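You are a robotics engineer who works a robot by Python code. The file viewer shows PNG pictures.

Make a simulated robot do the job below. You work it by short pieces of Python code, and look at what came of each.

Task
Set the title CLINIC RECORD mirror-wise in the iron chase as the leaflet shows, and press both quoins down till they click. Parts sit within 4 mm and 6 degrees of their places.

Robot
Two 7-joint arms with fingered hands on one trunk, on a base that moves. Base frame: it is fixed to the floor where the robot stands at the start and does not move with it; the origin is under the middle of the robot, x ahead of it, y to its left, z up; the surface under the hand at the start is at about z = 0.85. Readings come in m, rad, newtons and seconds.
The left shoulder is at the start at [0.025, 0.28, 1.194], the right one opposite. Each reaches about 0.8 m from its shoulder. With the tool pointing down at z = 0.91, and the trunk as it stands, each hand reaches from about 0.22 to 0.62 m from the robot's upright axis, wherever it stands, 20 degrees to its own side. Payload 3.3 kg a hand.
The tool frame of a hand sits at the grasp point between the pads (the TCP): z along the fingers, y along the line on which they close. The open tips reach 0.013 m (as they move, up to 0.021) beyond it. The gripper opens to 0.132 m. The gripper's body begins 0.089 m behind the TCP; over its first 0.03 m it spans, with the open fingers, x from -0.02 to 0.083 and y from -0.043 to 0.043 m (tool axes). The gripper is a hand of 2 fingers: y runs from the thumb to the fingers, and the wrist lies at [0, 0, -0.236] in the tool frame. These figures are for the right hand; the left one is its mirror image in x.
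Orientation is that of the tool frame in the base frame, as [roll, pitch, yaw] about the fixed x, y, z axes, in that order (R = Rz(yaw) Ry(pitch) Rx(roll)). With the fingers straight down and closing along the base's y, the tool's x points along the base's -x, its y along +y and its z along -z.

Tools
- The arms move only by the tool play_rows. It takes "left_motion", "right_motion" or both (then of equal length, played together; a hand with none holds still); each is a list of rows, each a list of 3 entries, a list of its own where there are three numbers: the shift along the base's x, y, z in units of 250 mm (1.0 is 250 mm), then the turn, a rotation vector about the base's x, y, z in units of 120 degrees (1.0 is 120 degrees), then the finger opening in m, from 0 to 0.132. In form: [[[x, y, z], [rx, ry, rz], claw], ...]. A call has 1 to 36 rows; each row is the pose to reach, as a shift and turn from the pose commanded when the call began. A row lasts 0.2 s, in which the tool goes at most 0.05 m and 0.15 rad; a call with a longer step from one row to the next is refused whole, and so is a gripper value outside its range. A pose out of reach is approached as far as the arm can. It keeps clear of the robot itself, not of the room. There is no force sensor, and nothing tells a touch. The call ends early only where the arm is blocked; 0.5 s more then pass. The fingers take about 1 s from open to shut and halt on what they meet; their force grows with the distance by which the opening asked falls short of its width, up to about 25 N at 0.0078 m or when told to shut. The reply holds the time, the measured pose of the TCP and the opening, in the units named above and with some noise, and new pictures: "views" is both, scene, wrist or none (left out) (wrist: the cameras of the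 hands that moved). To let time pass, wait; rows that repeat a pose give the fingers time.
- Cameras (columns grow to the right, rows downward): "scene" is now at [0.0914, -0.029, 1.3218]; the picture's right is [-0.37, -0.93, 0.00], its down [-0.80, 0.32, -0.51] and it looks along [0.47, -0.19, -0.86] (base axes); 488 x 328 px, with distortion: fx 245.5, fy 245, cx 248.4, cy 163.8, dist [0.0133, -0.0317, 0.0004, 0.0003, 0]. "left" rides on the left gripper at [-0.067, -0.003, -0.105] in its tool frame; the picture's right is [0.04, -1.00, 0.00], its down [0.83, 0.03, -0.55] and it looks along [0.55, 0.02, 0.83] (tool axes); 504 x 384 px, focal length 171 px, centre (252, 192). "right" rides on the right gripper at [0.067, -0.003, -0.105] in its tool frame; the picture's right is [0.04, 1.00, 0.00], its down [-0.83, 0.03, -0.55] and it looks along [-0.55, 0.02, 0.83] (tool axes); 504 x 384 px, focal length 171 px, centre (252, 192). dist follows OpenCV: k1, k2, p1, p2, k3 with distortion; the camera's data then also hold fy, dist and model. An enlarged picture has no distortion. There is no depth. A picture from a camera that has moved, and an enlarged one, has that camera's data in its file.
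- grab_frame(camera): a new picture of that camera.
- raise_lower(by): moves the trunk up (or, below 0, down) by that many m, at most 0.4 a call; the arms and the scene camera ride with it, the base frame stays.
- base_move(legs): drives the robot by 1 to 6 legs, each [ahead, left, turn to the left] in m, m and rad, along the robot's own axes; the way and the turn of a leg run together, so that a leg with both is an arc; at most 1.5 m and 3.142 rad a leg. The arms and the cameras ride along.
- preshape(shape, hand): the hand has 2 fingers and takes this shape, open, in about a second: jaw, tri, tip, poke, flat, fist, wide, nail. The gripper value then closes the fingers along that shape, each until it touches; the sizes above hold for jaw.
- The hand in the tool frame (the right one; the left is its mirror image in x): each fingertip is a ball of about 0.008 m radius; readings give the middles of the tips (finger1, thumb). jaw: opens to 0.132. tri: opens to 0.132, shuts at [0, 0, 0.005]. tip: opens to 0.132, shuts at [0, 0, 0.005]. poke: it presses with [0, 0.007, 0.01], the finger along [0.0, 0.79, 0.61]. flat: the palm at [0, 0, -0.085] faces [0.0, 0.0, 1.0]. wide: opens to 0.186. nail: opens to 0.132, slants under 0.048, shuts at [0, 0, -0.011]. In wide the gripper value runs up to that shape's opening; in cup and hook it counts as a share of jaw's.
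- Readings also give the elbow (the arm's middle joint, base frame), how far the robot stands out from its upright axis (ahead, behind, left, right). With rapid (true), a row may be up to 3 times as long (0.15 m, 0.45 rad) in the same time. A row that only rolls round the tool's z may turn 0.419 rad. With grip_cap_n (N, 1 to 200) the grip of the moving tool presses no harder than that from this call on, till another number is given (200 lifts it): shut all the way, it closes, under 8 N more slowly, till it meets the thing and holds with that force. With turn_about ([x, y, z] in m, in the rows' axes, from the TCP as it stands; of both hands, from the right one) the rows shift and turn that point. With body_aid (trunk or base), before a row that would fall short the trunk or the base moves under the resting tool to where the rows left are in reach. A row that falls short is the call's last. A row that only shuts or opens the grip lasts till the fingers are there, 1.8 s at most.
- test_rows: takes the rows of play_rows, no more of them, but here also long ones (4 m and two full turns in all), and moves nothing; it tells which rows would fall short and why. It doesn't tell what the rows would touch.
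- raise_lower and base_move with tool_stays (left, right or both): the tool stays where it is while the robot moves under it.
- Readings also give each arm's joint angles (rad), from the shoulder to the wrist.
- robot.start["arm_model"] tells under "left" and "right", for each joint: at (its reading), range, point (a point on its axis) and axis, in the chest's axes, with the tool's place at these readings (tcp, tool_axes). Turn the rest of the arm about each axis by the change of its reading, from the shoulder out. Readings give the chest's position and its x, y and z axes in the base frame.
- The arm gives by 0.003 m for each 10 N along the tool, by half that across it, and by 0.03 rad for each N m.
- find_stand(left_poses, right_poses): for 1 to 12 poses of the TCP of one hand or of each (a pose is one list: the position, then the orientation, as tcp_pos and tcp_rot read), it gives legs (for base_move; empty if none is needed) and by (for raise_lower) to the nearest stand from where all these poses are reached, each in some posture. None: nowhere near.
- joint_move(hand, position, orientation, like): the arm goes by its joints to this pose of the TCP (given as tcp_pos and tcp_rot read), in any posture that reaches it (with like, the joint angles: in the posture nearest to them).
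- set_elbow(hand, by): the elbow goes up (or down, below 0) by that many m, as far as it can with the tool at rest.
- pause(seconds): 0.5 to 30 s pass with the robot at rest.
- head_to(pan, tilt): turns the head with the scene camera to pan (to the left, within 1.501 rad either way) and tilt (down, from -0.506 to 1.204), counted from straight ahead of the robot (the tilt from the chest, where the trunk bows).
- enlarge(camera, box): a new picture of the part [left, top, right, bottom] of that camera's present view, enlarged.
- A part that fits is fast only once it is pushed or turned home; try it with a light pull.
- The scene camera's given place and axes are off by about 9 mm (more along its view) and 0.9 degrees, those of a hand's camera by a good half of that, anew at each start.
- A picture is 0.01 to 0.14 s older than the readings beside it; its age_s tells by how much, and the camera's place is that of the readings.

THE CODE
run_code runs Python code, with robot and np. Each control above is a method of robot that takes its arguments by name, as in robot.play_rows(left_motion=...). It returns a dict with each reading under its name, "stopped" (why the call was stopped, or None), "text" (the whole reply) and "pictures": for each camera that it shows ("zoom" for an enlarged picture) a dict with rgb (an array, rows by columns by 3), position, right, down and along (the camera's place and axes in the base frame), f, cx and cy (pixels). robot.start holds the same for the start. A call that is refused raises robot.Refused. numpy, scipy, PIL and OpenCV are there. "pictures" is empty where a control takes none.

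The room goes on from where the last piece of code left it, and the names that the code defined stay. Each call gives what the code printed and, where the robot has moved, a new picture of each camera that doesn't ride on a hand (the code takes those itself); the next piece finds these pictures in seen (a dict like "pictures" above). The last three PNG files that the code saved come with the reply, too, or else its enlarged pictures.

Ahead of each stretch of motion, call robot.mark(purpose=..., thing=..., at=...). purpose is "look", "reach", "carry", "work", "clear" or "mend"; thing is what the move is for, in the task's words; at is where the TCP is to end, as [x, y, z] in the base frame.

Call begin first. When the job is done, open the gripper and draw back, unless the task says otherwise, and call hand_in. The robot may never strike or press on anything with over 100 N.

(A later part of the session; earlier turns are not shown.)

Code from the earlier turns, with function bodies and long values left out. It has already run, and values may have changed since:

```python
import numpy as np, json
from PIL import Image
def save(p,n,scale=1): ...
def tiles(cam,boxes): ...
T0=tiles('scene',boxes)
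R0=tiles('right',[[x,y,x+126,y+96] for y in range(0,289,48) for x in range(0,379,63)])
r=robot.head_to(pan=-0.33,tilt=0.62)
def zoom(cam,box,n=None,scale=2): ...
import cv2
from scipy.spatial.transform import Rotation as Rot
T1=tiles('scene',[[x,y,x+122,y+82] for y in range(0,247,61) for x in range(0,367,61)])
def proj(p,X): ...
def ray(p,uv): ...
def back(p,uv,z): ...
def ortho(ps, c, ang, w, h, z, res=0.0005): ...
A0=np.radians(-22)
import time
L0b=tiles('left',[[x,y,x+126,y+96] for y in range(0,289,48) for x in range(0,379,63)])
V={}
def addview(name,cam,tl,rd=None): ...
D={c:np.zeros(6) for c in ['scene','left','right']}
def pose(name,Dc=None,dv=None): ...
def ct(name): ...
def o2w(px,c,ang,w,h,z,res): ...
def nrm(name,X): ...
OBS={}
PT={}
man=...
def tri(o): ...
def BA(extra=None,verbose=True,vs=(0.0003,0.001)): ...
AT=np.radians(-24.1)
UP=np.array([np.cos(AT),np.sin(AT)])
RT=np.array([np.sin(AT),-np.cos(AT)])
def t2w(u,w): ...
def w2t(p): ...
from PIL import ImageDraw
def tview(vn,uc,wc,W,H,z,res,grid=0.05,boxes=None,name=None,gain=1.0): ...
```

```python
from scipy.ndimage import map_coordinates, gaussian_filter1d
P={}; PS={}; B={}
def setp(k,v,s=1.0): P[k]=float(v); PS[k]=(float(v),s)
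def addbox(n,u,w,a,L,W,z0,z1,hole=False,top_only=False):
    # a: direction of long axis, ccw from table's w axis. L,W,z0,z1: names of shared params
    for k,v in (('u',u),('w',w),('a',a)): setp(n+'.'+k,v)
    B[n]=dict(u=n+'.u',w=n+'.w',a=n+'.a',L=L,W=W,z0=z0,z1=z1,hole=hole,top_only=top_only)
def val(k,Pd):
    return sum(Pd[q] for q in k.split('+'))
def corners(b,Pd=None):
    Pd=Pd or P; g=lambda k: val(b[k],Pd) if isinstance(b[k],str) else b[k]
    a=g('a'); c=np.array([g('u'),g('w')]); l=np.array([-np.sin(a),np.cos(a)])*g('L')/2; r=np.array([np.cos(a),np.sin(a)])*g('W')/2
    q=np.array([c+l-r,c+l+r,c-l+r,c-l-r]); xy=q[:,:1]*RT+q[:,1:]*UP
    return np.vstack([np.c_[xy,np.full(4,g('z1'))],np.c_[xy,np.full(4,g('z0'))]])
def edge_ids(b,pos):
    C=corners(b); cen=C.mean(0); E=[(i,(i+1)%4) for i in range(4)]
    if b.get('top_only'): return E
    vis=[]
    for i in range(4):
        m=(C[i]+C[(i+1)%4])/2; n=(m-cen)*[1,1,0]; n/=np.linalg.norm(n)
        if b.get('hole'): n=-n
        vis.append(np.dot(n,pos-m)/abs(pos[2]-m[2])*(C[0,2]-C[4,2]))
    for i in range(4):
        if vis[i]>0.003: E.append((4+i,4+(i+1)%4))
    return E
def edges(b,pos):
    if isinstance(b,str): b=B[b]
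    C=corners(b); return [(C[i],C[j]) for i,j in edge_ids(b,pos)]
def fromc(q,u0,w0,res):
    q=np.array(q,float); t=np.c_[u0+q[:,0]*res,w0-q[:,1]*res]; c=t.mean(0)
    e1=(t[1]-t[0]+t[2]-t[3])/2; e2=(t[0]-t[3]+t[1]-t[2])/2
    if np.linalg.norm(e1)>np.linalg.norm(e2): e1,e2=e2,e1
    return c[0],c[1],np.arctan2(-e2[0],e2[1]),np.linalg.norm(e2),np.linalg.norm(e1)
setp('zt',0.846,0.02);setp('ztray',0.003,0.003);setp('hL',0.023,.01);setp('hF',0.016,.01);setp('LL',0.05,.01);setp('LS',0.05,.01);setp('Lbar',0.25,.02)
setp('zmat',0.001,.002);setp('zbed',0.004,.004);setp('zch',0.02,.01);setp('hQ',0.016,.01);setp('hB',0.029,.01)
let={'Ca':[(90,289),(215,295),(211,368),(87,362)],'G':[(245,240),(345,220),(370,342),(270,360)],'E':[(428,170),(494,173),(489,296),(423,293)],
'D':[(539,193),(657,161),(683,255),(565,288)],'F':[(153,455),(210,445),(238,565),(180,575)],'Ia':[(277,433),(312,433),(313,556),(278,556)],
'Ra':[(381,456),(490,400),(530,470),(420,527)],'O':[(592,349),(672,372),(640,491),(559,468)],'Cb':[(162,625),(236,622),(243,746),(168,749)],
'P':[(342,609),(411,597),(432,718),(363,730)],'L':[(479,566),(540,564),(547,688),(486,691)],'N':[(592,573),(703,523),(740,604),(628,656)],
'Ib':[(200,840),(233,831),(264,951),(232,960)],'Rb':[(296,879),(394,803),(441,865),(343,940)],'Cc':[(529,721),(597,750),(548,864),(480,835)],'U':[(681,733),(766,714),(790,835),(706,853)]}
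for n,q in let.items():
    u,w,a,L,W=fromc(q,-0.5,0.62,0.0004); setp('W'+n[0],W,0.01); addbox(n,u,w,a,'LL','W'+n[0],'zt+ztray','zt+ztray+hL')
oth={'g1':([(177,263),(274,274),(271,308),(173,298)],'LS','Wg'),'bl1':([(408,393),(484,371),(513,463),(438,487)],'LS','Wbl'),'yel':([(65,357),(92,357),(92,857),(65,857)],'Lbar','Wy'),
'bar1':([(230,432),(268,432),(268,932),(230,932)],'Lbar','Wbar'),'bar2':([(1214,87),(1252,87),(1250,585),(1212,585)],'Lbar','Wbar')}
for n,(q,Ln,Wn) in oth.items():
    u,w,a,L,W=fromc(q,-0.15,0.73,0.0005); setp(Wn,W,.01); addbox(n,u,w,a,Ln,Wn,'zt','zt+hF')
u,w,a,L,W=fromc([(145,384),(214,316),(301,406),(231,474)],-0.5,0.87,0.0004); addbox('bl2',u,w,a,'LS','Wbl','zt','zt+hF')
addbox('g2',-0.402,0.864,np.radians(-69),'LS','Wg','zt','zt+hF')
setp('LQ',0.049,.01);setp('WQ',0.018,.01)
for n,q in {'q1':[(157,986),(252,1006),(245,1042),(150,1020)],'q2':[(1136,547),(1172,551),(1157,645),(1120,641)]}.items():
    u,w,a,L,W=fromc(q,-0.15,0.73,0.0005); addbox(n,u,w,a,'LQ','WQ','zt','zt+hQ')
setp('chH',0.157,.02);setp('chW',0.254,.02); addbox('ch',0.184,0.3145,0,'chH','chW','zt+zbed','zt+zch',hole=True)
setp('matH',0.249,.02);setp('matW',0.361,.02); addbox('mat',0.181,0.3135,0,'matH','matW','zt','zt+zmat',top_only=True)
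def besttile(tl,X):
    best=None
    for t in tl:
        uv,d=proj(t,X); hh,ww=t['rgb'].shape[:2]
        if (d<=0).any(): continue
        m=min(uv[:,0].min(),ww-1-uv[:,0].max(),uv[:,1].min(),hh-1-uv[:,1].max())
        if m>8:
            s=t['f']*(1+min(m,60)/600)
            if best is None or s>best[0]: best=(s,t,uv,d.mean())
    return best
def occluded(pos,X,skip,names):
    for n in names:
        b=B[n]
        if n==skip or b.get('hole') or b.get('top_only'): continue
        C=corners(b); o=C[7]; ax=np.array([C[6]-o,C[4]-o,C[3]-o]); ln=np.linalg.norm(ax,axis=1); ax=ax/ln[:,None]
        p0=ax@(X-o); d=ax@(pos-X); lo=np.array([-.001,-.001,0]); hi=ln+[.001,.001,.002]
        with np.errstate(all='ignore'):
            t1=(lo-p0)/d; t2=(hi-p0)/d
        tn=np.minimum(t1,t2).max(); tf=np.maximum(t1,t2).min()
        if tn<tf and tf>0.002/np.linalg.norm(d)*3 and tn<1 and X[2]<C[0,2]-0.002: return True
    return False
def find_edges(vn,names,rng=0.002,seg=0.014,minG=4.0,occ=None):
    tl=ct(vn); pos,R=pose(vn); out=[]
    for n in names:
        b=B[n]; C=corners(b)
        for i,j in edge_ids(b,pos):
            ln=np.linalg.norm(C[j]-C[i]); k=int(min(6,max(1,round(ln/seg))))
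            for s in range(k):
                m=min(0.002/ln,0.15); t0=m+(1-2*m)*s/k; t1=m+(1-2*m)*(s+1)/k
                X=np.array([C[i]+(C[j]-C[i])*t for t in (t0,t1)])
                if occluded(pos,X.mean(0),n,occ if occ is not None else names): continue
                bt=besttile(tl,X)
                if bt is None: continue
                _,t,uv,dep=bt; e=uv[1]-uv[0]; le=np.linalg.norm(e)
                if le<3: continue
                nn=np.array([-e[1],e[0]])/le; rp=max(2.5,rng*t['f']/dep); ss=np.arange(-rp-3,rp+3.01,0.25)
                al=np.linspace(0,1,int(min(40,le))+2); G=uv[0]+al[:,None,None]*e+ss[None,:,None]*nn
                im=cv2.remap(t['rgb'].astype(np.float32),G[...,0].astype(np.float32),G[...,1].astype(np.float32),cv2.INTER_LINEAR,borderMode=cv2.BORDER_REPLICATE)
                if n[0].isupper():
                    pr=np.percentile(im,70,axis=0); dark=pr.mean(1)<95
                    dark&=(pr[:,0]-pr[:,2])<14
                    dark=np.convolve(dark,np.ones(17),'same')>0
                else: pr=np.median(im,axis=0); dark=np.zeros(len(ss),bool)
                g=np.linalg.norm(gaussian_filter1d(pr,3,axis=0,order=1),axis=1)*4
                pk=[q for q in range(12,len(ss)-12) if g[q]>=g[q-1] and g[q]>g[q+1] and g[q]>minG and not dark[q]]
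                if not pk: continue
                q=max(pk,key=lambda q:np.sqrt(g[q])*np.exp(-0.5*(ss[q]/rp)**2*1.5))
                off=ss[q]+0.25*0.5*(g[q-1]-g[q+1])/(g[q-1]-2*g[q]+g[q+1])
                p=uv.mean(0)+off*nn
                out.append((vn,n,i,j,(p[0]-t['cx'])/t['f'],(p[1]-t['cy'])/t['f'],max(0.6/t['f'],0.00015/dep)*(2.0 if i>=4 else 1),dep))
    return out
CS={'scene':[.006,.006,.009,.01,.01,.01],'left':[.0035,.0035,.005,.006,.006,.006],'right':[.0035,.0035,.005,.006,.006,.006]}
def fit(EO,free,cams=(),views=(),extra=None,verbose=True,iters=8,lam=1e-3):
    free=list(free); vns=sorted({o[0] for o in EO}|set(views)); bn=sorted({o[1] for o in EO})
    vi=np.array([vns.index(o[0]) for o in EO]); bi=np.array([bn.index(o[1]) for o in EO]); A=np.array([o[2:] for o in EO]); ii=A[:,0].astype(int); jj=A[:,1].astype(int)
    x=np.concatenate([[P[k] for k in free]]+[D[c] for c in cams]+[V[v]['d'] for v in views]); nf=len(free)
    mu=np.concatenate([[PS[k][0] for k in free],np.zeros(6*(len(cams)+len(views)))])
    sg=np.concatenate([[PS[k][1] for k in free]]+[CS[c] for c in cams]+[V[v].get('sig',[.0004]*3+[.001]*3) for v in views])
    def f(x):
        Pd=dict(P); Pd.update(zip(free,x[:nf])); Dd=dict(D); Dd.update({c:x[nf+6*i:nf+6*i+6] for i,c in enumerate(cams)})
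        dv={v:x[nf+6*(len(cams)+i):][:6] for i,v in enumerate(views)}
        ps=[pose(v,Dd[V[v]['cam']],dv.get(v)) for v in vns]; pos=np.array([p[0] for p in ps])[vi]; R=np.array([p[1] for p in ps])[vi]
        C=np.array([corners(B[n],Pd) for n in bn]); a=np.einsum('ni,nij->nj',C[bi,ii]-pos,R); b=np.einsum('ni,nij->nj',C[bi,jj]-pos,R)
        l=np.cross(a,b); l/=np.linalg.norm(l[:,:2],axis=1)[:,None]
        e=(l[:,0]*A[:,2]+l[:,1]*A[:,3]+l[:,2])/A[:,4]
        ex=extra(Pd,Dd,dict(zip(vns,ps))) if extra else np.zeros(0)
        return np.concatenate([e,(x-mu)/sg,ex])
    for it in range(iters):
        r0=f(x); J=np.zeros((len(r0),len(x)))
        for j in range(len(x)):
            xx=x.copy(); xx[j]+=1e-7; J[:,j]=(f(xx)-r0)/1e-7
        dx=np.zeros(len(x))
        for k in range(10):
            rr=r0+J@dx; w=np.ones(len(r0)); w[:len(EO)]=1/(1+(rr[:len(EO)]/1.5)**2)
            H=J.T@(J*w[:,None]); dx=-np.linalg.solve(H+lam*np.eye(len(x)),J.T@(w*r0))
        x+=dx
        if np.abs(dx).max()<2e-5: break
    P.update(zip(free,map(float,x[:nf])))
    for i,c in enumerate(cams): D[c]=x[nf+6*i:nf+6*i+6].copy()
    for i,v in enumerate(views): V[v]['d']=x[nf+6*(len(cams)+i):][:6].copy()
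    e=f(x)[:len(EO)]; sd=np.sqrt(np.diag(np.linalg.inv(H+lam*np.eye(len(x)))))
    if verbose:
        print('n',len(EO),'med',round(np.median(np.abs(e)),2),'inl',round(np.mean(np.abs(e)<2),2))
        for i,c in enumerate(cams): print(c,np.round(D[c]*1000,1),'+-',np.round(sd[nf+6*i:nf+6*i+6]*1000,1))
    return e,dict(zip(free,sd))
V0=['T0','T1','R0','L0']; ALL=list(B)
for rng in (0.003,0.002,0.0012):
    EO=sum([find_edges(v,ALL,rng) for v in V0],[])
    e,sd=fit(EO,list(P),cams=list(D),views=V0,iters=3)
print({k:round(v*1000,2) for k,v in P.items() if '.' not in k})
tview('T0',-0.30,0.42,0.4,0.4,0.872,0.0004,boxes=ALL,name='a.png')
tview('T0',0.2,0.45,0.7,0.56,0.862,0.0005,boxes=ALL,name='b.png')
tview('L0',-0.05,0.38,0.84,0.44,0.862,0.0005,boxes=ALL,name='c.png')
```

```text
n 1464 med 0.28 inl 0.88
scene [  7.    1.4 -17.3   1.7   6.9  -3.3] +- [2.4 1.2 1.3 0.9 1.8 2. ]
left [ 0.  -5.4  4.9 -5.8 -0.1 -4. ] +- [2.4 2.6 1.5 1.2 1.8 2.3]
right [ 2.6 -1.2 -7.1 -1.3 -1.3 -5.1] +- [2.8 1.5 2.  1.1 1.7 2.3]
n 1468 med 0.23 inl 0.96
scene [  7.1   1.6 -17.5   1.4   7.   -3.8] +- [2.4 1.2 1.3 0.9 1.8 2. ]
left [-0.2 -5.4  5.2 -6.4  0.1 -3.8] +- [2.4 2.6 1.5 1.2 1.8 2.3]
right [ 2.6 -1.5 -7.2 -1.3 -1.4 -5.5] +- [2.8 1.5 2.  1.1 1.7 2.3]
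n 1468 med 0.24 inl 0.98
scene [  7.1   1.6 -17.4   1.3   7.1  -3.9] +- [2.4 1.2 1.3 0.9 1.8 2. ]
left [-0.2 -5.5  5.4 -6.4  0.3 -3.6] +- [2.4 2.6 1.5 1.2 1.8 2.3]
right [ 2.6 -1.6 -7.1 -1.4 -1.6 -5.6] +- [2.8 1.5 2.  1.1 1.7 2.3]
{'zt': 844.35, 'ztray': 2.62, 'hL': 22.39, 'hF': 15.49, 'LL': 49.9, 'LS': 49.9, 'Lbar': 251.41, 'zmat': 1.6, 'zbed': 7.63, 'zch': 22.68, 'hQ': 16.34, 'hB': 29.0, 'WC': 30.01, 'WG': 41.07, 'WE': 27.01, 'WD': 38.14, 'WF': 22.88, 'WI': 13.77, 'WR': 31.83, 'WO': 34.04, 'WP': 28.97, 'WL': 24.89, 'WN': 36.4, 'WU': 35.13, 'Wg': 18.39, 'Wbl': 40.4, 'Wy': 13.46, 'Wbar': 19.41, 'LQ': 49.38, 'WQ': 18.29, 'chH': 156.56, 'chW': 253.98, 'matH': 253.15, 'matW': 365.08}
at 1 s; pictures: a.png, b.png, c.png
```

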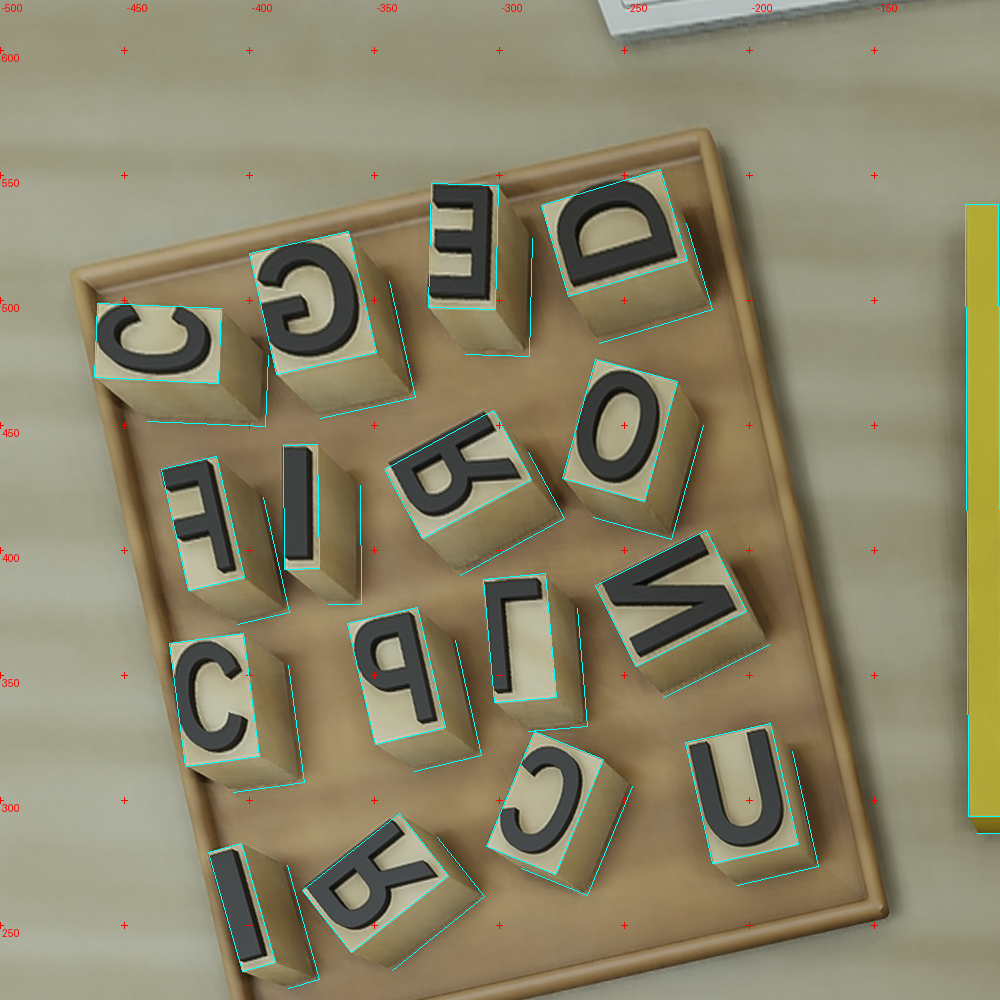

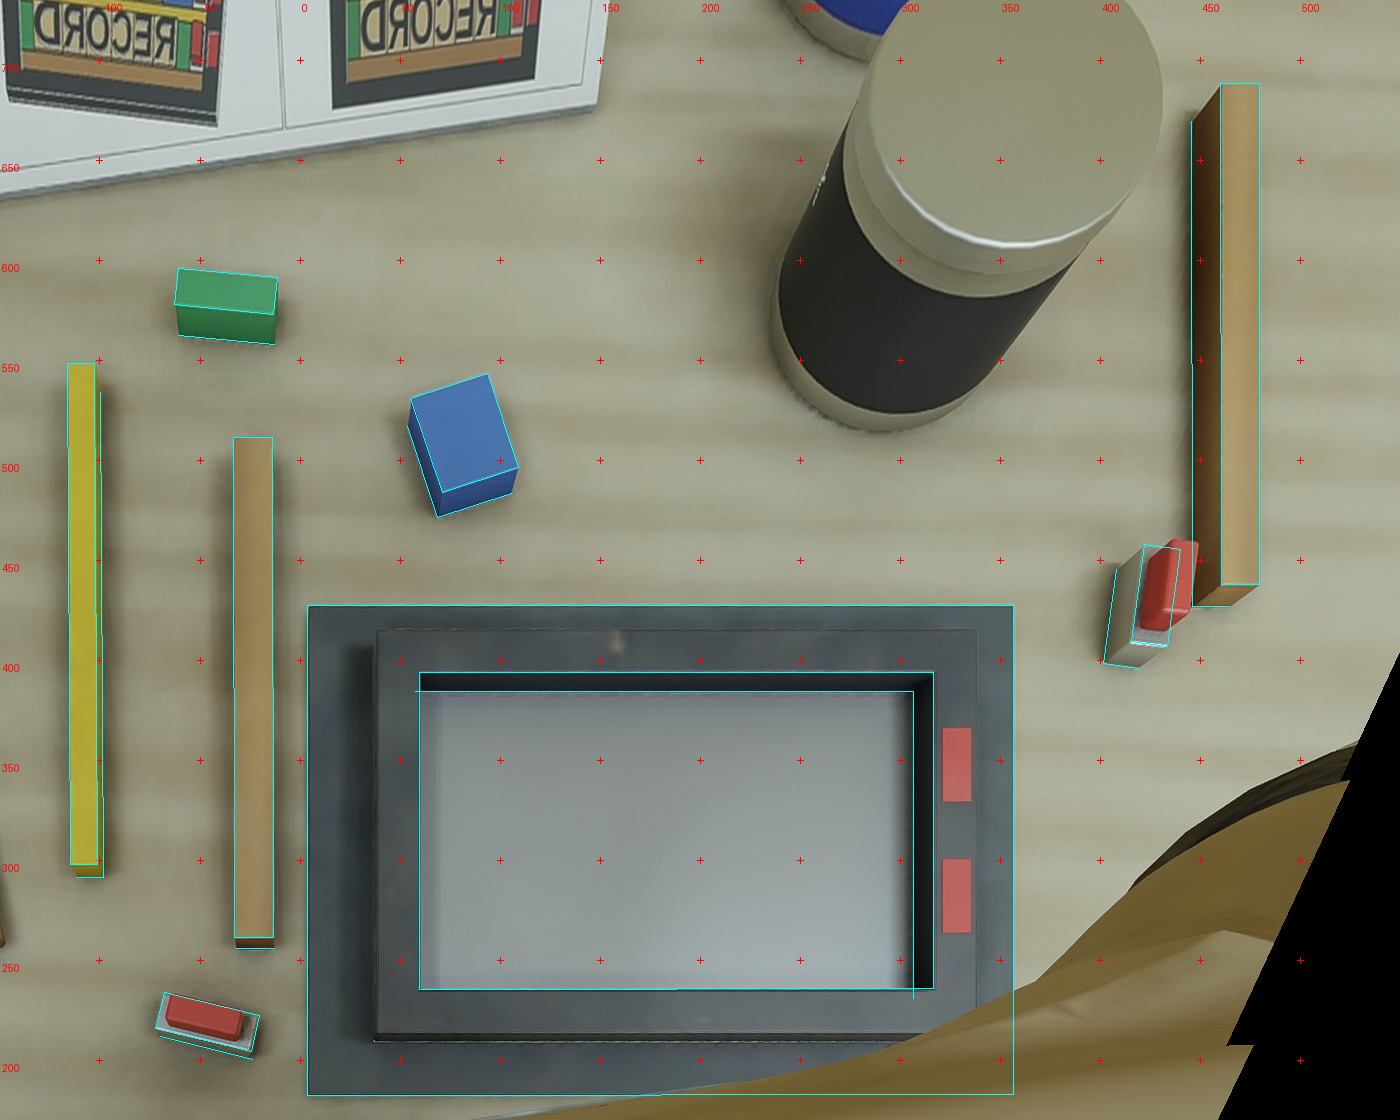

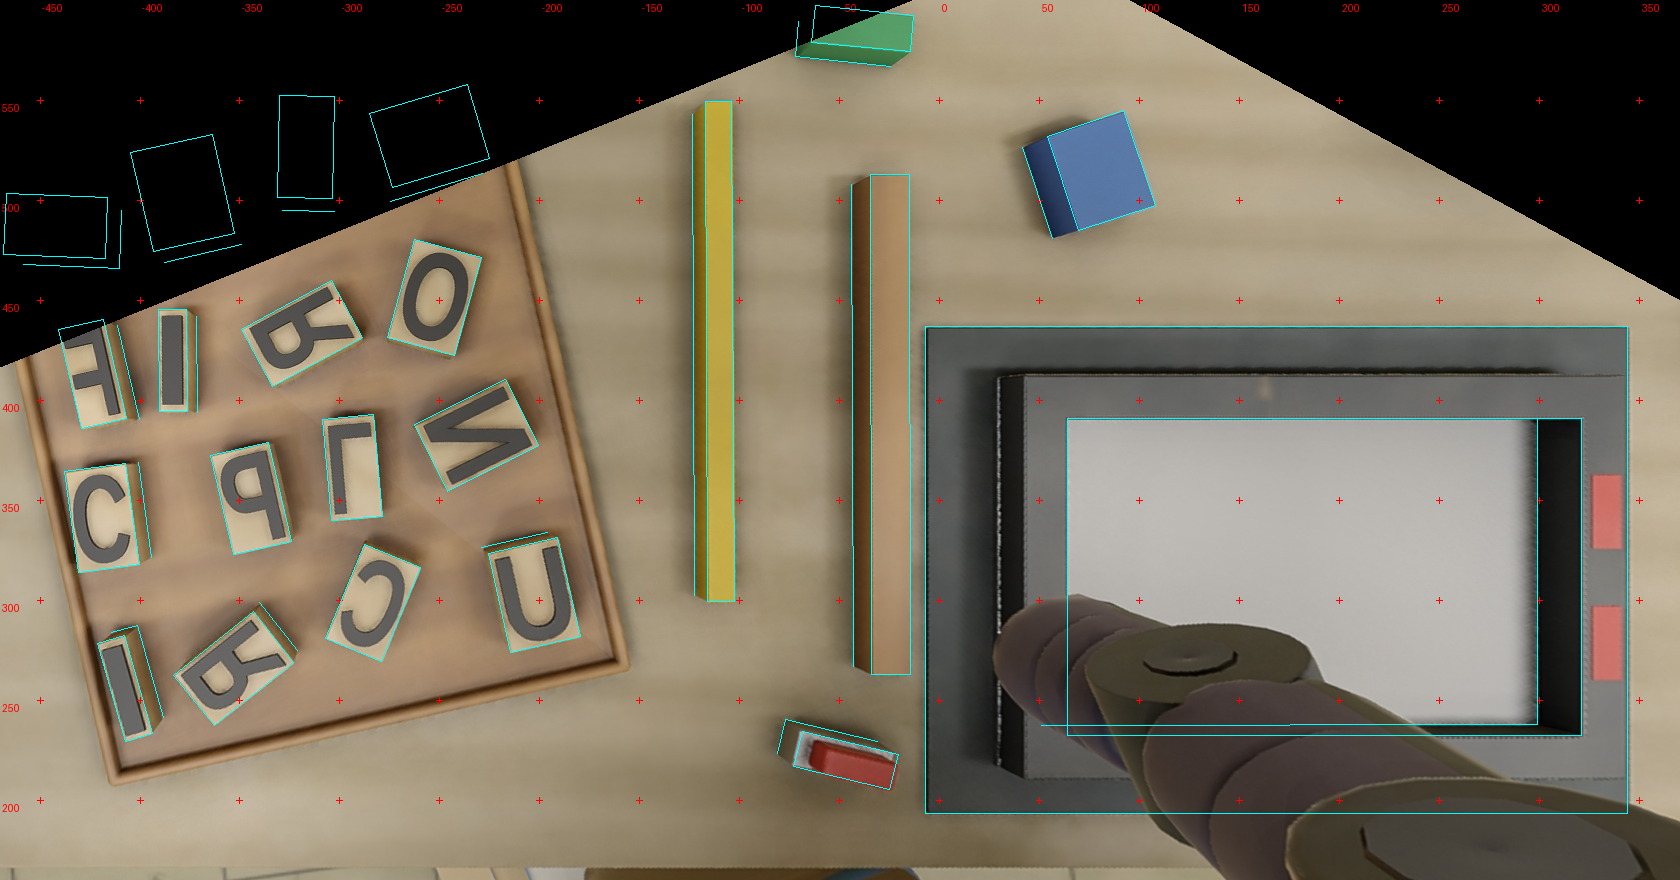

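```python
for n in B: print(n,[round(P[n+'.'+k]*s,1) for k,s in (('u',1000),('w',1000),('a',180/np.pi))])
def Rtool(th,tilt=0.0,roll=0.0):
    # th: direction (ccw from table w) of tool y; fingers down. tilt about tool y, roll about tool x
    a=AT+th; y=np.array([np.cos(a),np.sin(a),0]); z=np.array([0,0,-1.]); x=np.cross(y,z)
    return np.stack([x,y,z],1)@Rot.from_rotvec([0,tilt,0]).as_matrix()@Rot.from_rotvec([roll,0,0]).as_matrix()
def W3(u,w,z): return np.r_[t2w(u,w),z]
def ps(u,w,z,th,tilt=0): return [*map(float,W3(u,w,z)),*map(float,Rot.from_matrix(Rtool(np.radians(th),np.radians(tilt))).as_euler('xyz'))]
def fs(**k):
    try:
        r=robot.find_stand(**k); return r['text']
    except Exception as e: return 'ERR '+str(e)
print(fs(left_poses=[ps(-.40,.86,.863,111)]))
print(fs(left_poses=[ps(-.405,.71,.863,45)]))
print(fs(right_poses=[ps(-.40,.86,.863,111)]))
tr=[ps(-.44,.48,.873,90),ps(-.25,.52,.873,106),ps(-.40,.26,.873,15),ps(.08,.35,.88,0),ps(.29,.35,.88,0),ps(.08,.28,.88,0),ps(.29,.28,.88,0)]
print(fs(left_poses=tr)); print(fs(right_poses=tr))
```

```text
Ca [-439.2, 485.0, -92.4]
G [-377.0, 501.2, 12.8]
E [-316.4, 523.9, -1.3]
D [-255.8, 529.3, -73.4]
F [-421.3, 412.4, 12.9]
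Ia [-381.6, 419.0, 0.6]
Ra [-318.5, 432.2, -61.5]
O [-253.4, 450.0, -15.4]
Cb [-416.6, 341.6, 7.6]
P [-343.4, 351.3, 13.0]
L [-293.7, 366.3, 5.1]
N [-232.9, 382.4, -63.5]
Ib [-405.4, 258.0, 16.1]
Rb [-351.8, 267.7, -51.5]
Cc [-283.5, 300.0, -22.4]
U [-204.4, 303.8, 12.8]
g1 [-37.3, 586.7, -95.6]
bl1 [82.7, 515.4, 18.4]
yel [-109.2, 424.5, 0.3]
bar1 [-23.3, 387.6, 0.1]
bar2 [472.4, 565.2, 0.0]
bl2 [-407.7, 707.4, 43.8]
g2 [-398.6, 859.3, -67.6]
q1 [-46.3, 219.3, -103.6]
q2 [429.2, 433.1, -7.7]
ch [186.2, 312.2, 0.0]
mat [186.5, 312.3, 0.0]
legs: [[1.2, -0.6, 0.0], [0.0, 0.0, 0.262]]
by: 0.0
legs: [[0.075, 0.075, 0.0], [0.0, 0.0, -1.571]]
by: -0.1
legs: None
by: None
legs: [[-0.075, -0.075, 0.0], [0.0, 0.0, -1.047]]
by: -0.1
legs: [[0.0, 0.075, 0.0], [0.0, 0.0, 1.047]]
by: 0.2
at 1 s; pictures: scene
```

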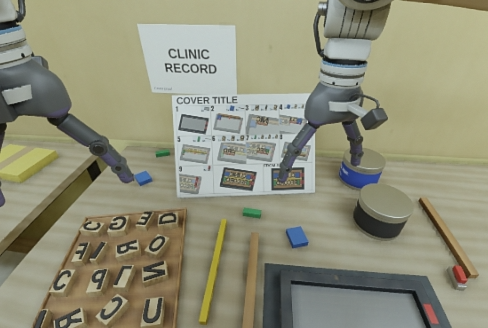

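```python
AM=robot.start['arm_model']
def rotm(a,t):
    K=np.array([[0,-a[2],a[1]],[a[2],0,-a[0]],[-a[1],a[0],0]]); return np.eye(3)+np.sin(t)*K+(1-np.cos(t))*K@K
MD={}
for h in AM:
    m=AM[h]; ax=np.array(m['axis']); ax/=np.linalg.norm(ax,axis=1)[:,None]
    MD[h]=dict(q0=np.array(m['at']),pt=np.array(m['point']),ax=ax,tcp=np.array(m['tcp']),R=np.array(m['tool_axes']).T,rg=np.array(m['range']))
def fk(h,q):
    m=MD[h]; R=np.eye(3); t=np.zeros(3); pts=[];axs=[]
    for i in range(7):
        p=R@m['pt'][i]+t; a=R@m['ax'][i]; pts.append(p);axs.append(a)
        Q=rotm(a,q[i]-m['q0'][i]); R=Q@R; t=Q@(t-p)+p
    return R@m['tcp']+t,R@m['R'],np.array(pts),np.array(axs)
def ik(h,p,R,q,margin=0.05,iters=60):
    m=MD[h]; q=np.array(q,float); lo=m['rg'][:,0]+margin; hi=m['rg'][:,1]-margin
    for it in range(iters):
        x,Rx,pts,axs=fk(h,q); e=np.r_[p-x,0.3*Rot.from_matrix(R@Rx.T).as_rotvec()]
        if np.linalg.norm(e)<2e-4: return q,0.
        J=np.vstack([np.cross(axs,x-pts).T,0.3*axs.T]); w=np.ones(7)
        for k in range(3):
            Jw=J*w; dq=w*(Jw.T@np.linalg.solve(Jw@Jw.T+4e-4*np.eye(6),e)); bad=((q<=lo+1e-6)&(dq<0))|((q>=hi-1e-6)&(dq>0))
            if not bad.any(): break
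            w[bad]=0
        dq*=min(1,0.4/np.abs(dq).max()); q=np.clip(q+dq,lo,hi)
    return q,np.linalg.norm(e)
CH0=np.array(robot.start['chest position']); CR0=np.array(robot.start['chest axes']).T
def chest(stand):
    u,w,hd,dz=stand; Rz=rotm([0,0,1],AT+np.radians(hd)); return np.r_[t2w(u,w),dz]+Rz@CH0, Rz@CR0
def reach(h,stand,p,R,q=None):
    c,Rc=chest(stand); q=MD[h]['q0'].copy() if q is None else q.copy()
    best=None
    for q7 in (None,-2.,0.,2.):
        qq=q.copy()
        if q7 is not None: qq[6]=q7
        qq,e=ik(h,Rc.T@(p-c),Rc.T@R,qq)
        if best is None or e<best[1]: best=(qq,e)
        if e==0: break
    return best
def elbow(h,stand,q):
    c,Rc=chest(stand); pts=fk(h,q)[2]@Rc.T+c
    return [np.round(np.r_[w2t(p),p[2]],3).tolist() for p in pts[[1,3,5]]]
pts={'Ca':(-.439,.485,.869),'E':(-.316,.524,.869),'D':(-.256,.53,.869),'Ib':(-.405,.258,.869),'Cc':(-.283,.3,.869),'c1':(.11,.348,.885),'c2':(.27,.348,.885),'c3':(.07,.283,.885),'c4':(.28,.283,.885),'c2h':(.27,.348,.95),'Cah':(-.439,.485,.94),'Cch':(-.283,.3,.94),'mid':(-.1,.33,.95),'g1':(-.037,.587,.86),'yel':(-.109,.425,.86)}
for stand in [(0.1,-0.04,-36,0),(0.1,-0.04,-36,-0.1),(0.1,0,-20,0),(0.1,0,-20,-0.08),(0.1,0,-30,-0.05)]:
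    print(stand)
    for n,p in pts.items():
        q,e=reach('left',stand,W3(*p),Rtool(0))
        print('  ',n,round(e,3),np.round(q,2),elbow('left',stand,q)[1])
```

```text
(0.1, -0.04, -36, 0)
   Ca 0.4 [ 2.92  0.97 -2.52  2.46 -1.42  0.56 -2.92] [-0.259, 0.334, 1.361]
   E 0.018 [ 2.34  1.53 -2.52  1.15 -1.42  0.11  1.82] [-0.325, 0.345, 1.196]
   D 0.005 [ 2.37  1.51 -2.52  1.42 -1.42  0.07  2.1 ] [-0.322, 0.348, 1.202]
   Ib 0.362 [ 2.92  0.99 -2.52  2.46 -1.42  0.81 -2.94] [-0.262, 0.335, 1.357]
   Cc 0.256 [ 2.92  1.08 -2.52  2.46 -1.42  0.7  -2.95] [-0.278, 0.34, 1.336]
   c1 0.0 [ 1.92  0.52 -2.03  2.14 -1.18  0.08 -2.51] [-0.061, 0.424, 1.266]
   c2 0.0 [ 1.91 -0.02 -2.14  1.44 -1.04  0.38 -2.62] [0.077, 0.355, 1.27]
   c3 0.002 [ 2.16  0.34 -2.34  2.46 -0.82 -0.04 -2.19] [-0.028, 0.391, 1.328]
   c4 0.0 [ 1.91 -0.11 -2.05  1.54 -1.07  0.32 -2.43] [0.096, 0.336, 1.269]
   c2h 0.0 [ 2.07 -0.01 -2.11  1.47 -1.07  0.53 -2.61] [0.065, 0.344, 1.315]
   Cah 0.376 [ 2.92  0.91 -2.52  2.46 -1.42  0.58 -2.9 ] [-0.248, 0.33, 1.375]
   Cch 0.219 [ 2.92  1.01 -2.52  2.46 -1.42  0.74 -2.94] [-0.267, 0.337, 1.352]
code13:25: RuntimeWarning: divide by zero encountered in scalar divide
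  dq*=min(1,0.4/np.abs(dq).max()); q=np.clip(q+dq,lo,hi)
   mid 0.047 [ 2.59  1.23 -2.45  2.46 -1.42  0.34 -2.95] [-0.281, 0.368, 1.278]
   g1 0.0 [ 1.83  0.86 -2.2   1.24 -1.19  0.29  2.58] [-0.157, 0.432, 1.226]
   yel 0.002 [ 1.8   1.42 -1.93  2.18 -1.42 -0.07  2.95] [-0.299, 0.369, 1.198]
(0.1, -0.04, -36, -0.1)
   Ca 0.369 [ 2.92  0.88 -2.52  2.46 -1.42  0.59 -2.9 ] [-0.242, 0.328, 1.281]
   E 0.224 [ 2.27  1.25 -2.52  2.22 -1.42 -0.24 -2.95] [-0.272, 0.384, 1.143]
   D 0.181 [ 2.37  1.12 -2.52  2.2  -1.42 -0.05 -2.95] [-0.25, 0.389, 1.177]
   Ib 0.326 [ 2.92  0.9  -2.52  2.46 -1.42  0.87 -2.93] [-0.246, 0.329, 1.277]
   Cc 0.209 [ 2.92  0.98 -2.52  2.46 -1.42  0.75 -2.93] [-0.262, 0.335, 1.258]
   c1 0.0 [ 2.2   0.55 -1.94  2.18 -1.25  0.39 -2.49] [-0.086, 0.401, 1.233]
   c2 0.0 [ 2.16 -0.01 -2.11  1.46 -1.09  0.62 -2.62] [0.059, 0.335, 1.237]
   c3 0.009 [ 2.71  0.25 -2.52  2.46 -0.49  0.39 -2.2 ] [-0.07, 0.297, 1.34]
   c4 0.0 [ 2.15 -0.08 -1.96  1.56 -1.14  0.56 -2.43] [0.075, 0.319, 1.237]
   c2h 0.0 [ 2.31 -0.04 -2.13  1.39 -1.14  0.8  -2.69] [0.051, 0.31, 1.273]
   Cah 0.36 [ 2.92  0.81 -2.52  2.46 -1.42  0.62 -2.89] [-0.229, 0.323, 1.295]
   Cch 0.196 [ 2.92  0.91 -2.52  2.46 -1.42  0.8  -2.93] [-0.248, 0.33, 1.274]
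   mid 0.043 [ 2.92  1.02 -2.4   2.46 -1.42  0.73 -2.88] [-0.268, 0.335, 1.251]
   g1 0.0 [ 2.14  0.81 -2.35  1.27 -1.34  0.45  2.57] [-0.157, 0.418, 1.189]
   yel 0.03 [ 2.57  1.22 -2.52  2.14 -1.42  0.28  2.95] [-0.279, 0.37, 1.176]
(0.1, 0, -20, 0)
   Ca 0.0 [ 2.17  1.35 -2.52  1.09 -1.29  0.28  1.64] [-0.39, 0.291, 1.219]
   E 0.0 [ 2.03  1.16 -2.38  1.34 -1.22  0.26  2.08] [-0.352, 0.331, 1.233]
   D 0.0 [ 1.93  1.07 -2.22  1.42 -1.25  0.21  2.25] [-0.332, 0.349, 1.23]
   Ib 0.0 [ 1.5   2.21 -1.64  2.18 -1.42 -0.03  1.88] [-0.441, 0.064, 1.208]
   Cc 0.049 [ 2.23  1.53 -2.52  2.46 -1.42 -0.22  2.83] [-0.415, 0.253, 1.192]
   c1 0.0 [ 1.93  0.13 -2.03  1.91 -1.07  0.18 -2.61] [-0.069, 0.386, 1.279]
   c2 0.011 [ 1.74 -0.35 -1.86  1.04 -1.32  0.28 -2.95] [0.053, 0.323, 1.224]
   c3 0.0 [ 1.89  0.17 -1.92  2.25 -1.16  0.05 -2.32] [-0.08, 0.392, 1.27]
   c4 0.02 [ 1.67 -0.35 -1.68  1.23 -1.42  0.1  -2.77] [0.055, 0.323, 1.21]
   c2h 0.01 [ 1.92 -0.35 -1.83  1.06 -1.37  0.44 -2.94] [0.05, 0.314, 1.27]
   Cah 0.026 [ 2.24  1.24 -2.52  0.92 -1.42  0.36  1.53] [-0.374, 0.307, 1.241]
   Cch 0.116 [ 2.36  1.08 -2.43  2.46 -1.42  0.18 -2.95] [-0.343, 0.323, 1.285]
   mid 0.019 [ 2.52  0.7  -2.52  2.46 -0.92  0.27 -2.85] [-0.265, 0.329, 1.365]
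   g1 0.0 [ 1.68  0.38 -2.02  0.86 -1.29  0.33  2.43] [-0.137, 0.411, 1.205]
   yel 0.006 [ 1.64  0.97 -1.76  2.02 -1.42 -0.04  2.95] [-0.302, 0.372, 1.196]
(0.1, 0, -20, -0.08)
   Ca 0.033 [ 2.23  1.23 -2.52  0.9  -1.42  0.37  1.53] [-0.371, 0.31, 1.163]
   E 0.0 [ 2.33  1.1  -2.51  1.35 -1.39  0.35  2.05] [-0.35, 0.322, 1.195]
   D 0.0 [ 2.25  1.02 -2.4   1.46 -1.36  0.35  2.25] [-0.328, 0.338, 1.201]
   Ib 0.241 [ 2.92  0.99 -2.52  2.46 -1.42  0.7   2.95] [-0.352, 0.261, 1.277]
   Cc 0.117 [ 2.41  1.06 -2.44  2.46 -1.42  0.23 -2.95] [-0.343, 0.32, 1.214]
   c1 0.0 [ 2.13  0.17 -1.93  1.94 -1.13  0.39 -2.6 ] [-0.088, 0.368, 1.254]
   c2 0.011 [ 1.97 -0.35 -1.86  1.08 -1.34  0.5  -2.92] [0.049, 0.31, 1.204]
   c3 0.0 [ 2.11  0.23 -1.77  2.3  -1.18  0.32 -2.29] [-0.105, 0.373, 1.252]
   c4 0.018 [ 1.97 -0.35 -1.72  1.29 -1.35  0.4  -2.69] [0.049, 0.309, 1.206]
   c2h 0.014 [ 2.25 -0.35 -2.03  1.16 -1.12  0.82 -2.79] [0.037, 0.282, 1.265]
   Cah 0.097 [ 2.46  1.24 -2.52  1.08 -1.42  0.25  1.63] [-0.377, 0.296, 1.184]
   Cch 0.107 [ 2.92  1.03 -2.52  2.46 -1.42  0.64  2.95] [-0.359, 0.261, 1.268]
   mid 0.01 [ 2.86  0.69 -2.52  2.46 -0.93  0.6  -2.85] [-0.285, 0.265, 1.331]
   g1 0.0 [ 1.88  0.37 -2.11  0.91 -1.39  0.47  2.43] [-0.137, 0.404, 1.178]
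   yel 0.016 [ 2.05  0.96 -1.98  2.05 -1.42  0.24  2.95] [-0.305, 0.359, 1.186]
(0.1, 0, -30, -0.05)
   Ca 0.338 [ 2.92  0.95 -2.52  2.46 -1.42  0.53 -2.95] [-0.294, 0.334, 1.315]
   E 0.179 [ 2.24  1.16 -2.52  2.29 -1.42 -0.22 -2.95] [-0.295, 0.395, 1.205]
   D 0.022 [ 2.39  1.34 -2.52  1.56 -1.42  0.17  2.24] [-0.334, 0.366, 1.187]
   Ib 0.314 [ 2.92  0.96 -2.52  2.46 -1.42  0.81 -2.95] [-0.294, 0.334, 1.314]
   Cc 0.204 [ 2.92  1.05 -2.52  2.46 -1.42  0.71 -2.95] [-0.31, 0.337, 1.293]
   c1 0.0 [ 2.04  0.36 -1.92  2.17 -1.18  0.24 -2.41] [-0.068, 0.425, 1.256]
   c2 0.0 [ 2.04 -0.18 -2.08  1.41 -1.05  0.52 -2.57] [0.066, 0.349, 1.254]
   c3 0.005 [ 2.44  0.11 -2.32  2.46 -0.58  0.17 -2.09] [-0.036, 0.347, 1.35]
   c4 0.0 [ 2.04 -0.26 -1.96  1.49 -1.09  0.47 -2.4 ] [0.084, 0.329, 1.253]
   c2h 0.0 [ 2.2  -0.17 -2.05  1.39 -1.09  0.69 -2.6 ] [0.055, 0.332, 1.294]
   Cah 0.32 [ 2.92  0.89 -2.52  2.46 -1.42  0.55 -2.95] [-0.281, 0.331, 1.329]
   Cch 0.176 [ 2.92  0.98 -2.52  2.46 -1.42  0.75 -2.95] [-0.298, 0.335, 1.309]
   mid 0.053 [ 2.81  0.97 -2.52  2.46 -1.22  0.59 -2.92] [-0.289, 0.349, 1.303]
   g1 0.0 [ 1.91  0.77 -2.08  1.36 -1.33  0.28  2.66] [-0.18, 0.444, 1.201]
   yel 0.021 [ 2.14  1.16 -2.12  2.43 -1.42  0.07 -2.95] [-0.29, 0.399, 1.202]
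at 1 s; pictures: none, as the robot has not moved
```

```python
import warnings; warnings.filterwarnings('ignore')
# sample-based workspace (tool down, yaw free) using IK with joint 7 unlimited
def wsmap(h,z,margin=0.06):
    m=MD[h]; rg=m['rg'].copy(); m['rg'][6]=[-99,99]
    xs=np.arange(-0.1,0.66,0.04); ys=np.arange(-0.26,0.86,0.04); out=np.zeros((len(xs),len(ys)),int)
    seeds=[np.array(s) for s in ([2.0,0.3,-2.0,1.8,-1.1,0.3,0],[1.2,1.2,-1.3,1.8,-1.2,-0.5,0],[0.8,0.4,-0.8,1.5,-0.8,-0.8,0],[1.5,1.9,-1.6,1.8,-1.3,0,0])]
    R=CR0.T@Rtool(np.pi-AT)
    for i,x in enumerate(xs):
        for j,y in enumerate(ys):
            p=CR0.T@(np.array([x,y,z])-CH0)
            if np.linalg.norm(p-0.236*R[:,2]-m['pt'][1])>0.57: continue
            for k,s in enumerate(seeds):
                s=s.copy(); Rx=fk(h,s)[1]; yv=Rx.T@R[:,1]; s[6]+=np.arctan2(-yv[0],yv[1])*np.sign(m['ax'][6]@m['R'][:,2])
                q,e=ik(h,p,R,s,margin,iters=30)
                if e<0.001: out[i,j]=k+1; break
    m['rg']=rg
    return xs,ys,out
t0=time.time(); WS={}
for z in (0.97,0.87,0.78,0.70):
    xs,ys,o=WS[z]=wsmap('left',z); print('z',z,time.time()-t0)
    print('      '+''.join('|' if abs(round(y*100))%20==2 else ' ' for y in ys[::-1]), ys[-1],ys[0])
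    for i in range(len(xs))[::-1]: print('%5.2f '%xs[i]+''.join('.1234'[v] for v in o[i,::-1]))
```

```text
z 0.97 43.31810235977173
       |    |    |    |    ||    |  0.8600000000000001 -0.26
 0.62 .............................
 0.58 .............................
 0.54 .............................
 0.50 ...........111111111.........
 0.46 .........111111111111........
 0.42 .......111111111111111.......
 0.38 .......1111111111111111......
 0.34 ........411111111111111......
 0.30 ...33344444111111111111......
 0.26 ..22222224441....111111......
 0.22 ..222222224........1111......
 0.18 .222222222..........111......
 0.14 .222221222..........11.......
 0.10 .22121112............1.......
 0.06 .11111112....................
 0.02 .1111111.....................
-0.02 .111111......................
-0.06 .11111.......................
-0.10 .1111........................
z 0.87 78.91368961334229
       |    |    |    |    ||    |  0.8600000000000001 -0.26
 0.62 .............................
 0.58 ..............33.............
 0.54 ..............111..3.........
 0.50 ..........1111111111.........
 0.46 ........1111111111111........
 0.42 .......111111111111111.......
 0.38 ......11111111111111111......
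 0.34 .....111111111111111111......
 0.30 ....1111111111111111111......
 0.26 ....1122211111111111111......
 0.22 ..3111111121......11111......
 0.18 ..321111111........111.......
 0.14 ..21111111..........1........
 0.10 .121111111...................
 0.06 .11111111....................
 0.02 .11111111....................
-0.02 .11111111....................
-0.06 .111111111...................
-0.10 ..11111111...................
z 0.78 107.84684348106384
       |    |    |    |    ||    |  0.8600000000000001 -0.26
 0.62 .............................
 0.58 .............................
 0.54 ...........33333333..........
 0.50 ..........11111111133........
 0.46 ........1111111111111........
 0.42 .......111111111111111.......
 0.38 ......1111111111111111.......
 0.34 .....111111111111111111......
 0.30 ....1111111111111111111......
 0.26 ...11111111111111111111......
 0.22 ...11111111111111111111......
 0.18 ..111111111111..111111.......
 0.14 ..1111111111......1111.......
 0.10 ..111111111........1.........
 0.06 ..111111111..................
 0.02 ..111111111..................
-0.02 ..111111111..................
-0.06 ...11111111..................
-0.10 ...111111133.................
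z 0.7 122.85292601585388
       |    |    |    |    ||    |  0.8600000000000001 -0.26
 0.62 .............................
 0.58 .............................
 0.54 .............................
 0.50 ...........33111333..........
 0.46 .........311111111113........
 0.42 .......311111111111113.......
 0.38 ......1111111111111111.......
 0.34 .....111111111111111113......
 0.30 .....111111111111111111......
 0.26 ....11111111111111111113.....
 0.22 ...111111111111111111113.....
 0.18 ...111111111111111111113.....
 0.14 ...1111111111111111111331....
 0.10 ...1111111111111111111331....
 0.06 ..221111111111111111..331....
 0.02 ..22111111111124444444331....
-0.02 ...2111111111211224443311....
-0.06 ...2111111111211122333311....
-0.10 ...2111121111211222333111....
at 1 s; pictures: none, as the robot has not moved
```

```python
RD=r if 'right_tcp_pos' in r else robot.start
def toolpose(rd,h): return np.array(rd[h+'_tcp_pos']),Rot.from_euler('xyz',rd[h+'_tcp_rot']).as_matrix()
rd=robot.grab_frame(camera='right'); print(rd.keys())
for vn,h in (('R0','right'),('L0','left')):
    p,R=toolpose(robot.start,h); v=V[vn]; print(h,np.round(R.T@(v['pos']-p),4),np.round(R.T@v['R'],4).T)
    p,R=toolpose(r,h) if h+'_tcp_pos' in r else (p,R); print(h,np.round(R.T@(v['pos']-p),4),np.round(R.T@v['R'],4).T)
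```

```text
dict_keys(['stopped', 'text', 'taken', 'pictures'])
right [ 0.0656 -0.0034 -0.1067] [[ 4.260e-02  9.991e-01 -5.000e-04]
 [-8.313e-01  3.520e-02 -5.547e-01]
 [-5.542e-01  2.400e-02  8.320e-01]]
right [ 0.0653 -0.0033 -0.1065] [[ 4.260e-02  9.991e-01  7.000e-04]
 [-8.313e-01  3.580e-02 -5.547e-01]
 [-5.542e-01  2.300e-02  8.321e-01]]
left [-0.0667 -0.0005 -0.1064] [[ 3.960e-02 -9.992e-01  6.000e-04]
 [ 8.321e-01  3.270e-02 -5.537e-01]
 [ 5.532e-01  2.240e-02  8.327e-01]]
left [-0.0663 -0.0008 -0.1061] [[ 3.960e-02 -9.992e-01  6.000e-04]
 [ 8.326e-01  3.270e-02 -5.529e-01]
 [ 5.524e-01  2.240e-02  8.333e-01]]
at 1 s; pictures: none, as the robot has not moved
```

```python
RD=robot.start
NOM={'right':dict(pos=np.array([0.067,-0.003,-0.105])),'left':dict(pos=np.array([-0.067,-0.003,-0.105]))}
for vn,h in (('R0','right'),('L0','left')):
    p,R=toolpose(robot.start,h); NOM[h]['R']=R.T@V[vn]['R']; V[vn]['rd']=robot.start
def camtool(h,Dc=None):
    d=D[h] if Dc is None else Dc
    return NOM[h]['pos']+NOM[h]['R']@d[:3], NOM[h]['R']@Rot.from_rotvec(d[3:]).as_matrix()
def tooltile(t,h):
    pos,R=camtool(h); return dict(t,position=pos,right=R[:,0],down=R[:,1],along=R[:,2])
def ballpts(c,pos,r=0.008,n=48):
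    d=c-pos; L=np.linalg.norm(d); d/=L; a=np.cross(d,[0,1,0]); a/=np.linalg.norm(a); b=np.cross(d,a); t=np.linspace(0,2*np.pi,n)
    return c-d*r*r/L+r*np.sqrt(1-r*r/L/L)*(np.cos(t)[:,None]*a+np.sin(t)[:,None]*b)
ims=[]
for h in ('right','left'):
    row=[]
    for c in RD[h+'_fingertips']:
        c=np.array(c); full=tooltile(dict(f=170.7,cx=252,cy=192),h); uv=proj(full,c)[0]
        z=zoom(h,[uv[0]-42,uv[1]-25,uv[0]+42,uv[1]+39]); t=tooltile(z,h); im=Image.fromarray(z['rgb']); d=ImageDraw.Draw(im)
        for q in proj(t,ballpts(c,t['position']))[0]: d.point(tuple(q),fill=(255,255,0))
        row.append(np.array(im)); print(z['f'],z['rgb'].shape)
    ims.append(np.hstack(row))
Image.fromarray(np.vstack(ims)).resize((1512,1152),Image.LANCZOS).save('a.png')
```

```text
1024.0 (384, 504, 3)
1024.0 (384, 504, 3)
1024.0 (384, 504, 3)
1024.0 (384, 504, 3)
at 1 s; pictures: a.png
```

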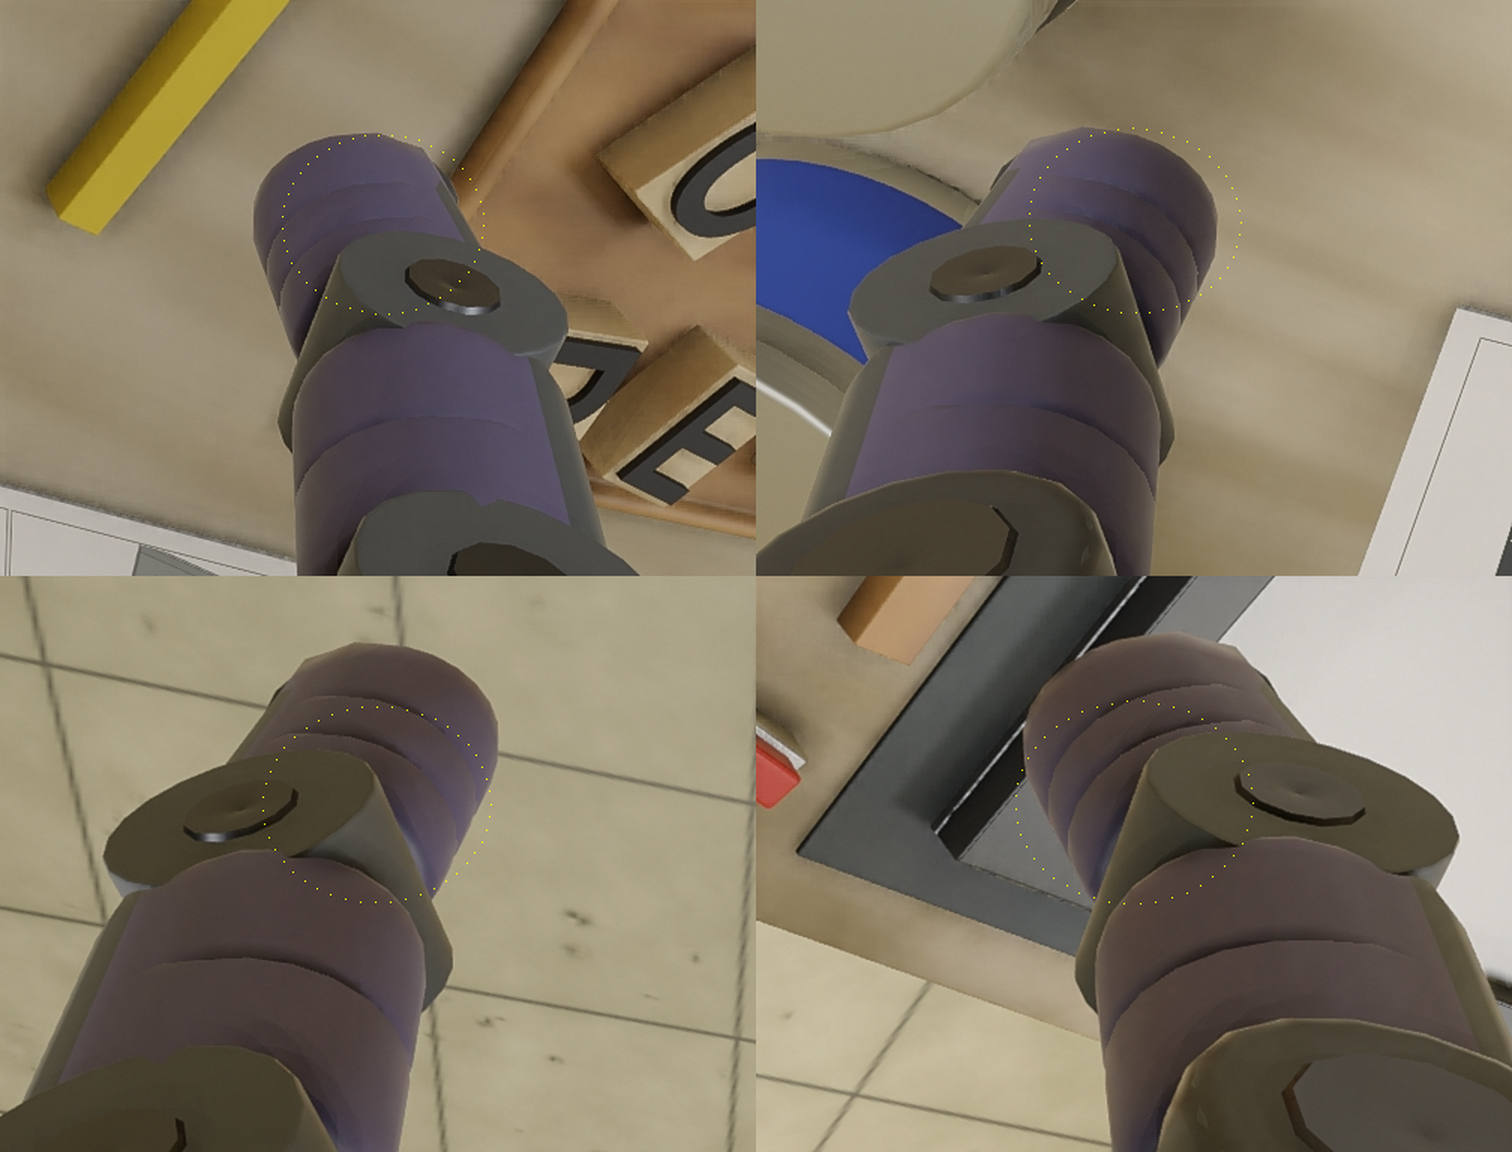

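```python
TIP=[]  # (hand, centre, normalized rays)
sil={('right',0):((0,0),[(254,215),(257,190),(272,165),(305,143),(340,135),(375,133)]),
('right',1):((756,0),[(1217,215),(1212,188),(1195,162),(1160,140),(1125,130),(1085,127)]),
('left',0):((0,576),[(498,735),(493,708),(472,678),(435,655),(395,646),(355,643)]),
('left',1):((756,576),[(1023,730),(1027,705),(1045,677),(1090,648),(1135,636),(1180,632)])}
for (h,i),(o,q) in sil.items():
    c=np.array(RD[h+'_fingertips'][i]); full=tooltile(dict(f=170.7,cx=252,cy=192),h); uv=proj(full,c)[0]
    z=zoom(h,[uv[0]-42,uv[1]-25,uv[0]+42,uv[1]+39]); q=(np.array(q)-o)/1.5
    w=RD[h+'_width']; c=np.array([0,(1-2*i)*(w/2+0.0082),0.0052])
    TIP.append((h,c,np.c_[(q[:,0]-z['cx'])/z['f'],(q[:,1]-z['cy'])/z['f'],np.ones(len(q))]))
setp('rtip',0.008,0.0005)
def tipres(Pd,Dd,ps=None):
    out=[]
    for h,c,rays in TIP:
        pos,R=camtool(h,Dd[h]); d=rays@R.T; d/=np.linalg.norm(d,axis=1)[:,None]
        out.append((np.linalg.norm(np.cross(d,c-pos),axis=1)-Pd['rtip'])/0.0007)
    return np.concatenate(out)
for rng in (0.0015,):
    e,sd=fit(EO,list(P),cams=list(D),views=V0,extra=tipres,iters=4)
print({k:round(v*1000,2) for k,v in P.items() if '.' not in k},sd['zt']); print(np.round(tipres(P,D)*0.7,2))
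for v in V0: print(v,np.round(V[v]['d']*1000,1))
for n in ['bar1','bl1','ch','Cc']: print(n,[round(P[n+'.'+k]*s,1) for k,s in (('u',1000),('w',1000),('a',180/np.pi))])
```

```text
n 1468 med 0.23 inl 0.97
scene [  7.1   1.8 -19.1   1.4   4.8  -6.3] +- [0.7 0.7 0.8 0.9 1.4 1.4]
left [-1.2 -0.9  6.1 -6.4  1.9 -6.1] +- [0.4 0.5 0.7 1.2 1.4 1.6]
right [ 5.  -1.7 -9.2 -1.4  0.3 -8.4] +- [0.4 0.5 0.7 1.1 1.4 1.6]
{'zt': 848.29, 'ztray': 2.63, 'hL': 22.27, 'hF': 15.4, 'LL': 49.63, 'LS': 49.63, 'Lbar': 250.05, 'zmat': 1.55, 'zbed': 7.53, 'zch': 22.5, 'hQ': 16.26, 'hB': 29.0, 'WC': 29.85, 'WG': 40.85, 'WE': 26.87, 'WD': 37.93, 'WF': 22.76, 'WI': 13.69, 'WR': 31.65, 'WO': 33.85, 'WP': 28.81, 'WL': 24.76, 'WN': 36.2, 'WU': 34.94, 'Wg': 18.27, 'Wbl': 40.18, 'Wy': 13.39, 'Wbar': 19.31, 'LQ': 49.11, 'WQ': 18.19, 'chH': 155.71, 'chW': 252.59, 'matH': 251.77, 'matW': 363.08, 'rtip': 8.44} 0.0010651839635663594
[-0.74 -0.32 -0.08 -0.06 -0.08  0.35 -0.52 -0.18  0.02 -0.02  0.07  0.49
  0.18  0.35  0.26 -0.03 -0.33 -0.13 -0.28  0.11  0.29  0.26  0.37  0.89]
T0 [-0.2 -0.   0.  -0.4  0.2 -0.1]
T1 [ 0.2  0.   0.1  0.3 -0.2  0.3]
R0 [-0.3  0.2  0.2  0.   0.   0.2]
L0 [ 0.4 -0.2 -0.3  0.  -0.2  0.5]
bar1 [-24.2, 384.7, 0.3]
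bl1 [80.8, 512.2, 18.6]
ch [184.5, 310.4, 0.2]
Cc [-282.7, 296.7, -22.2]
at 1 s; pictures: 224_zoom.png, 225_zoom.png, 226_zoom.png
```

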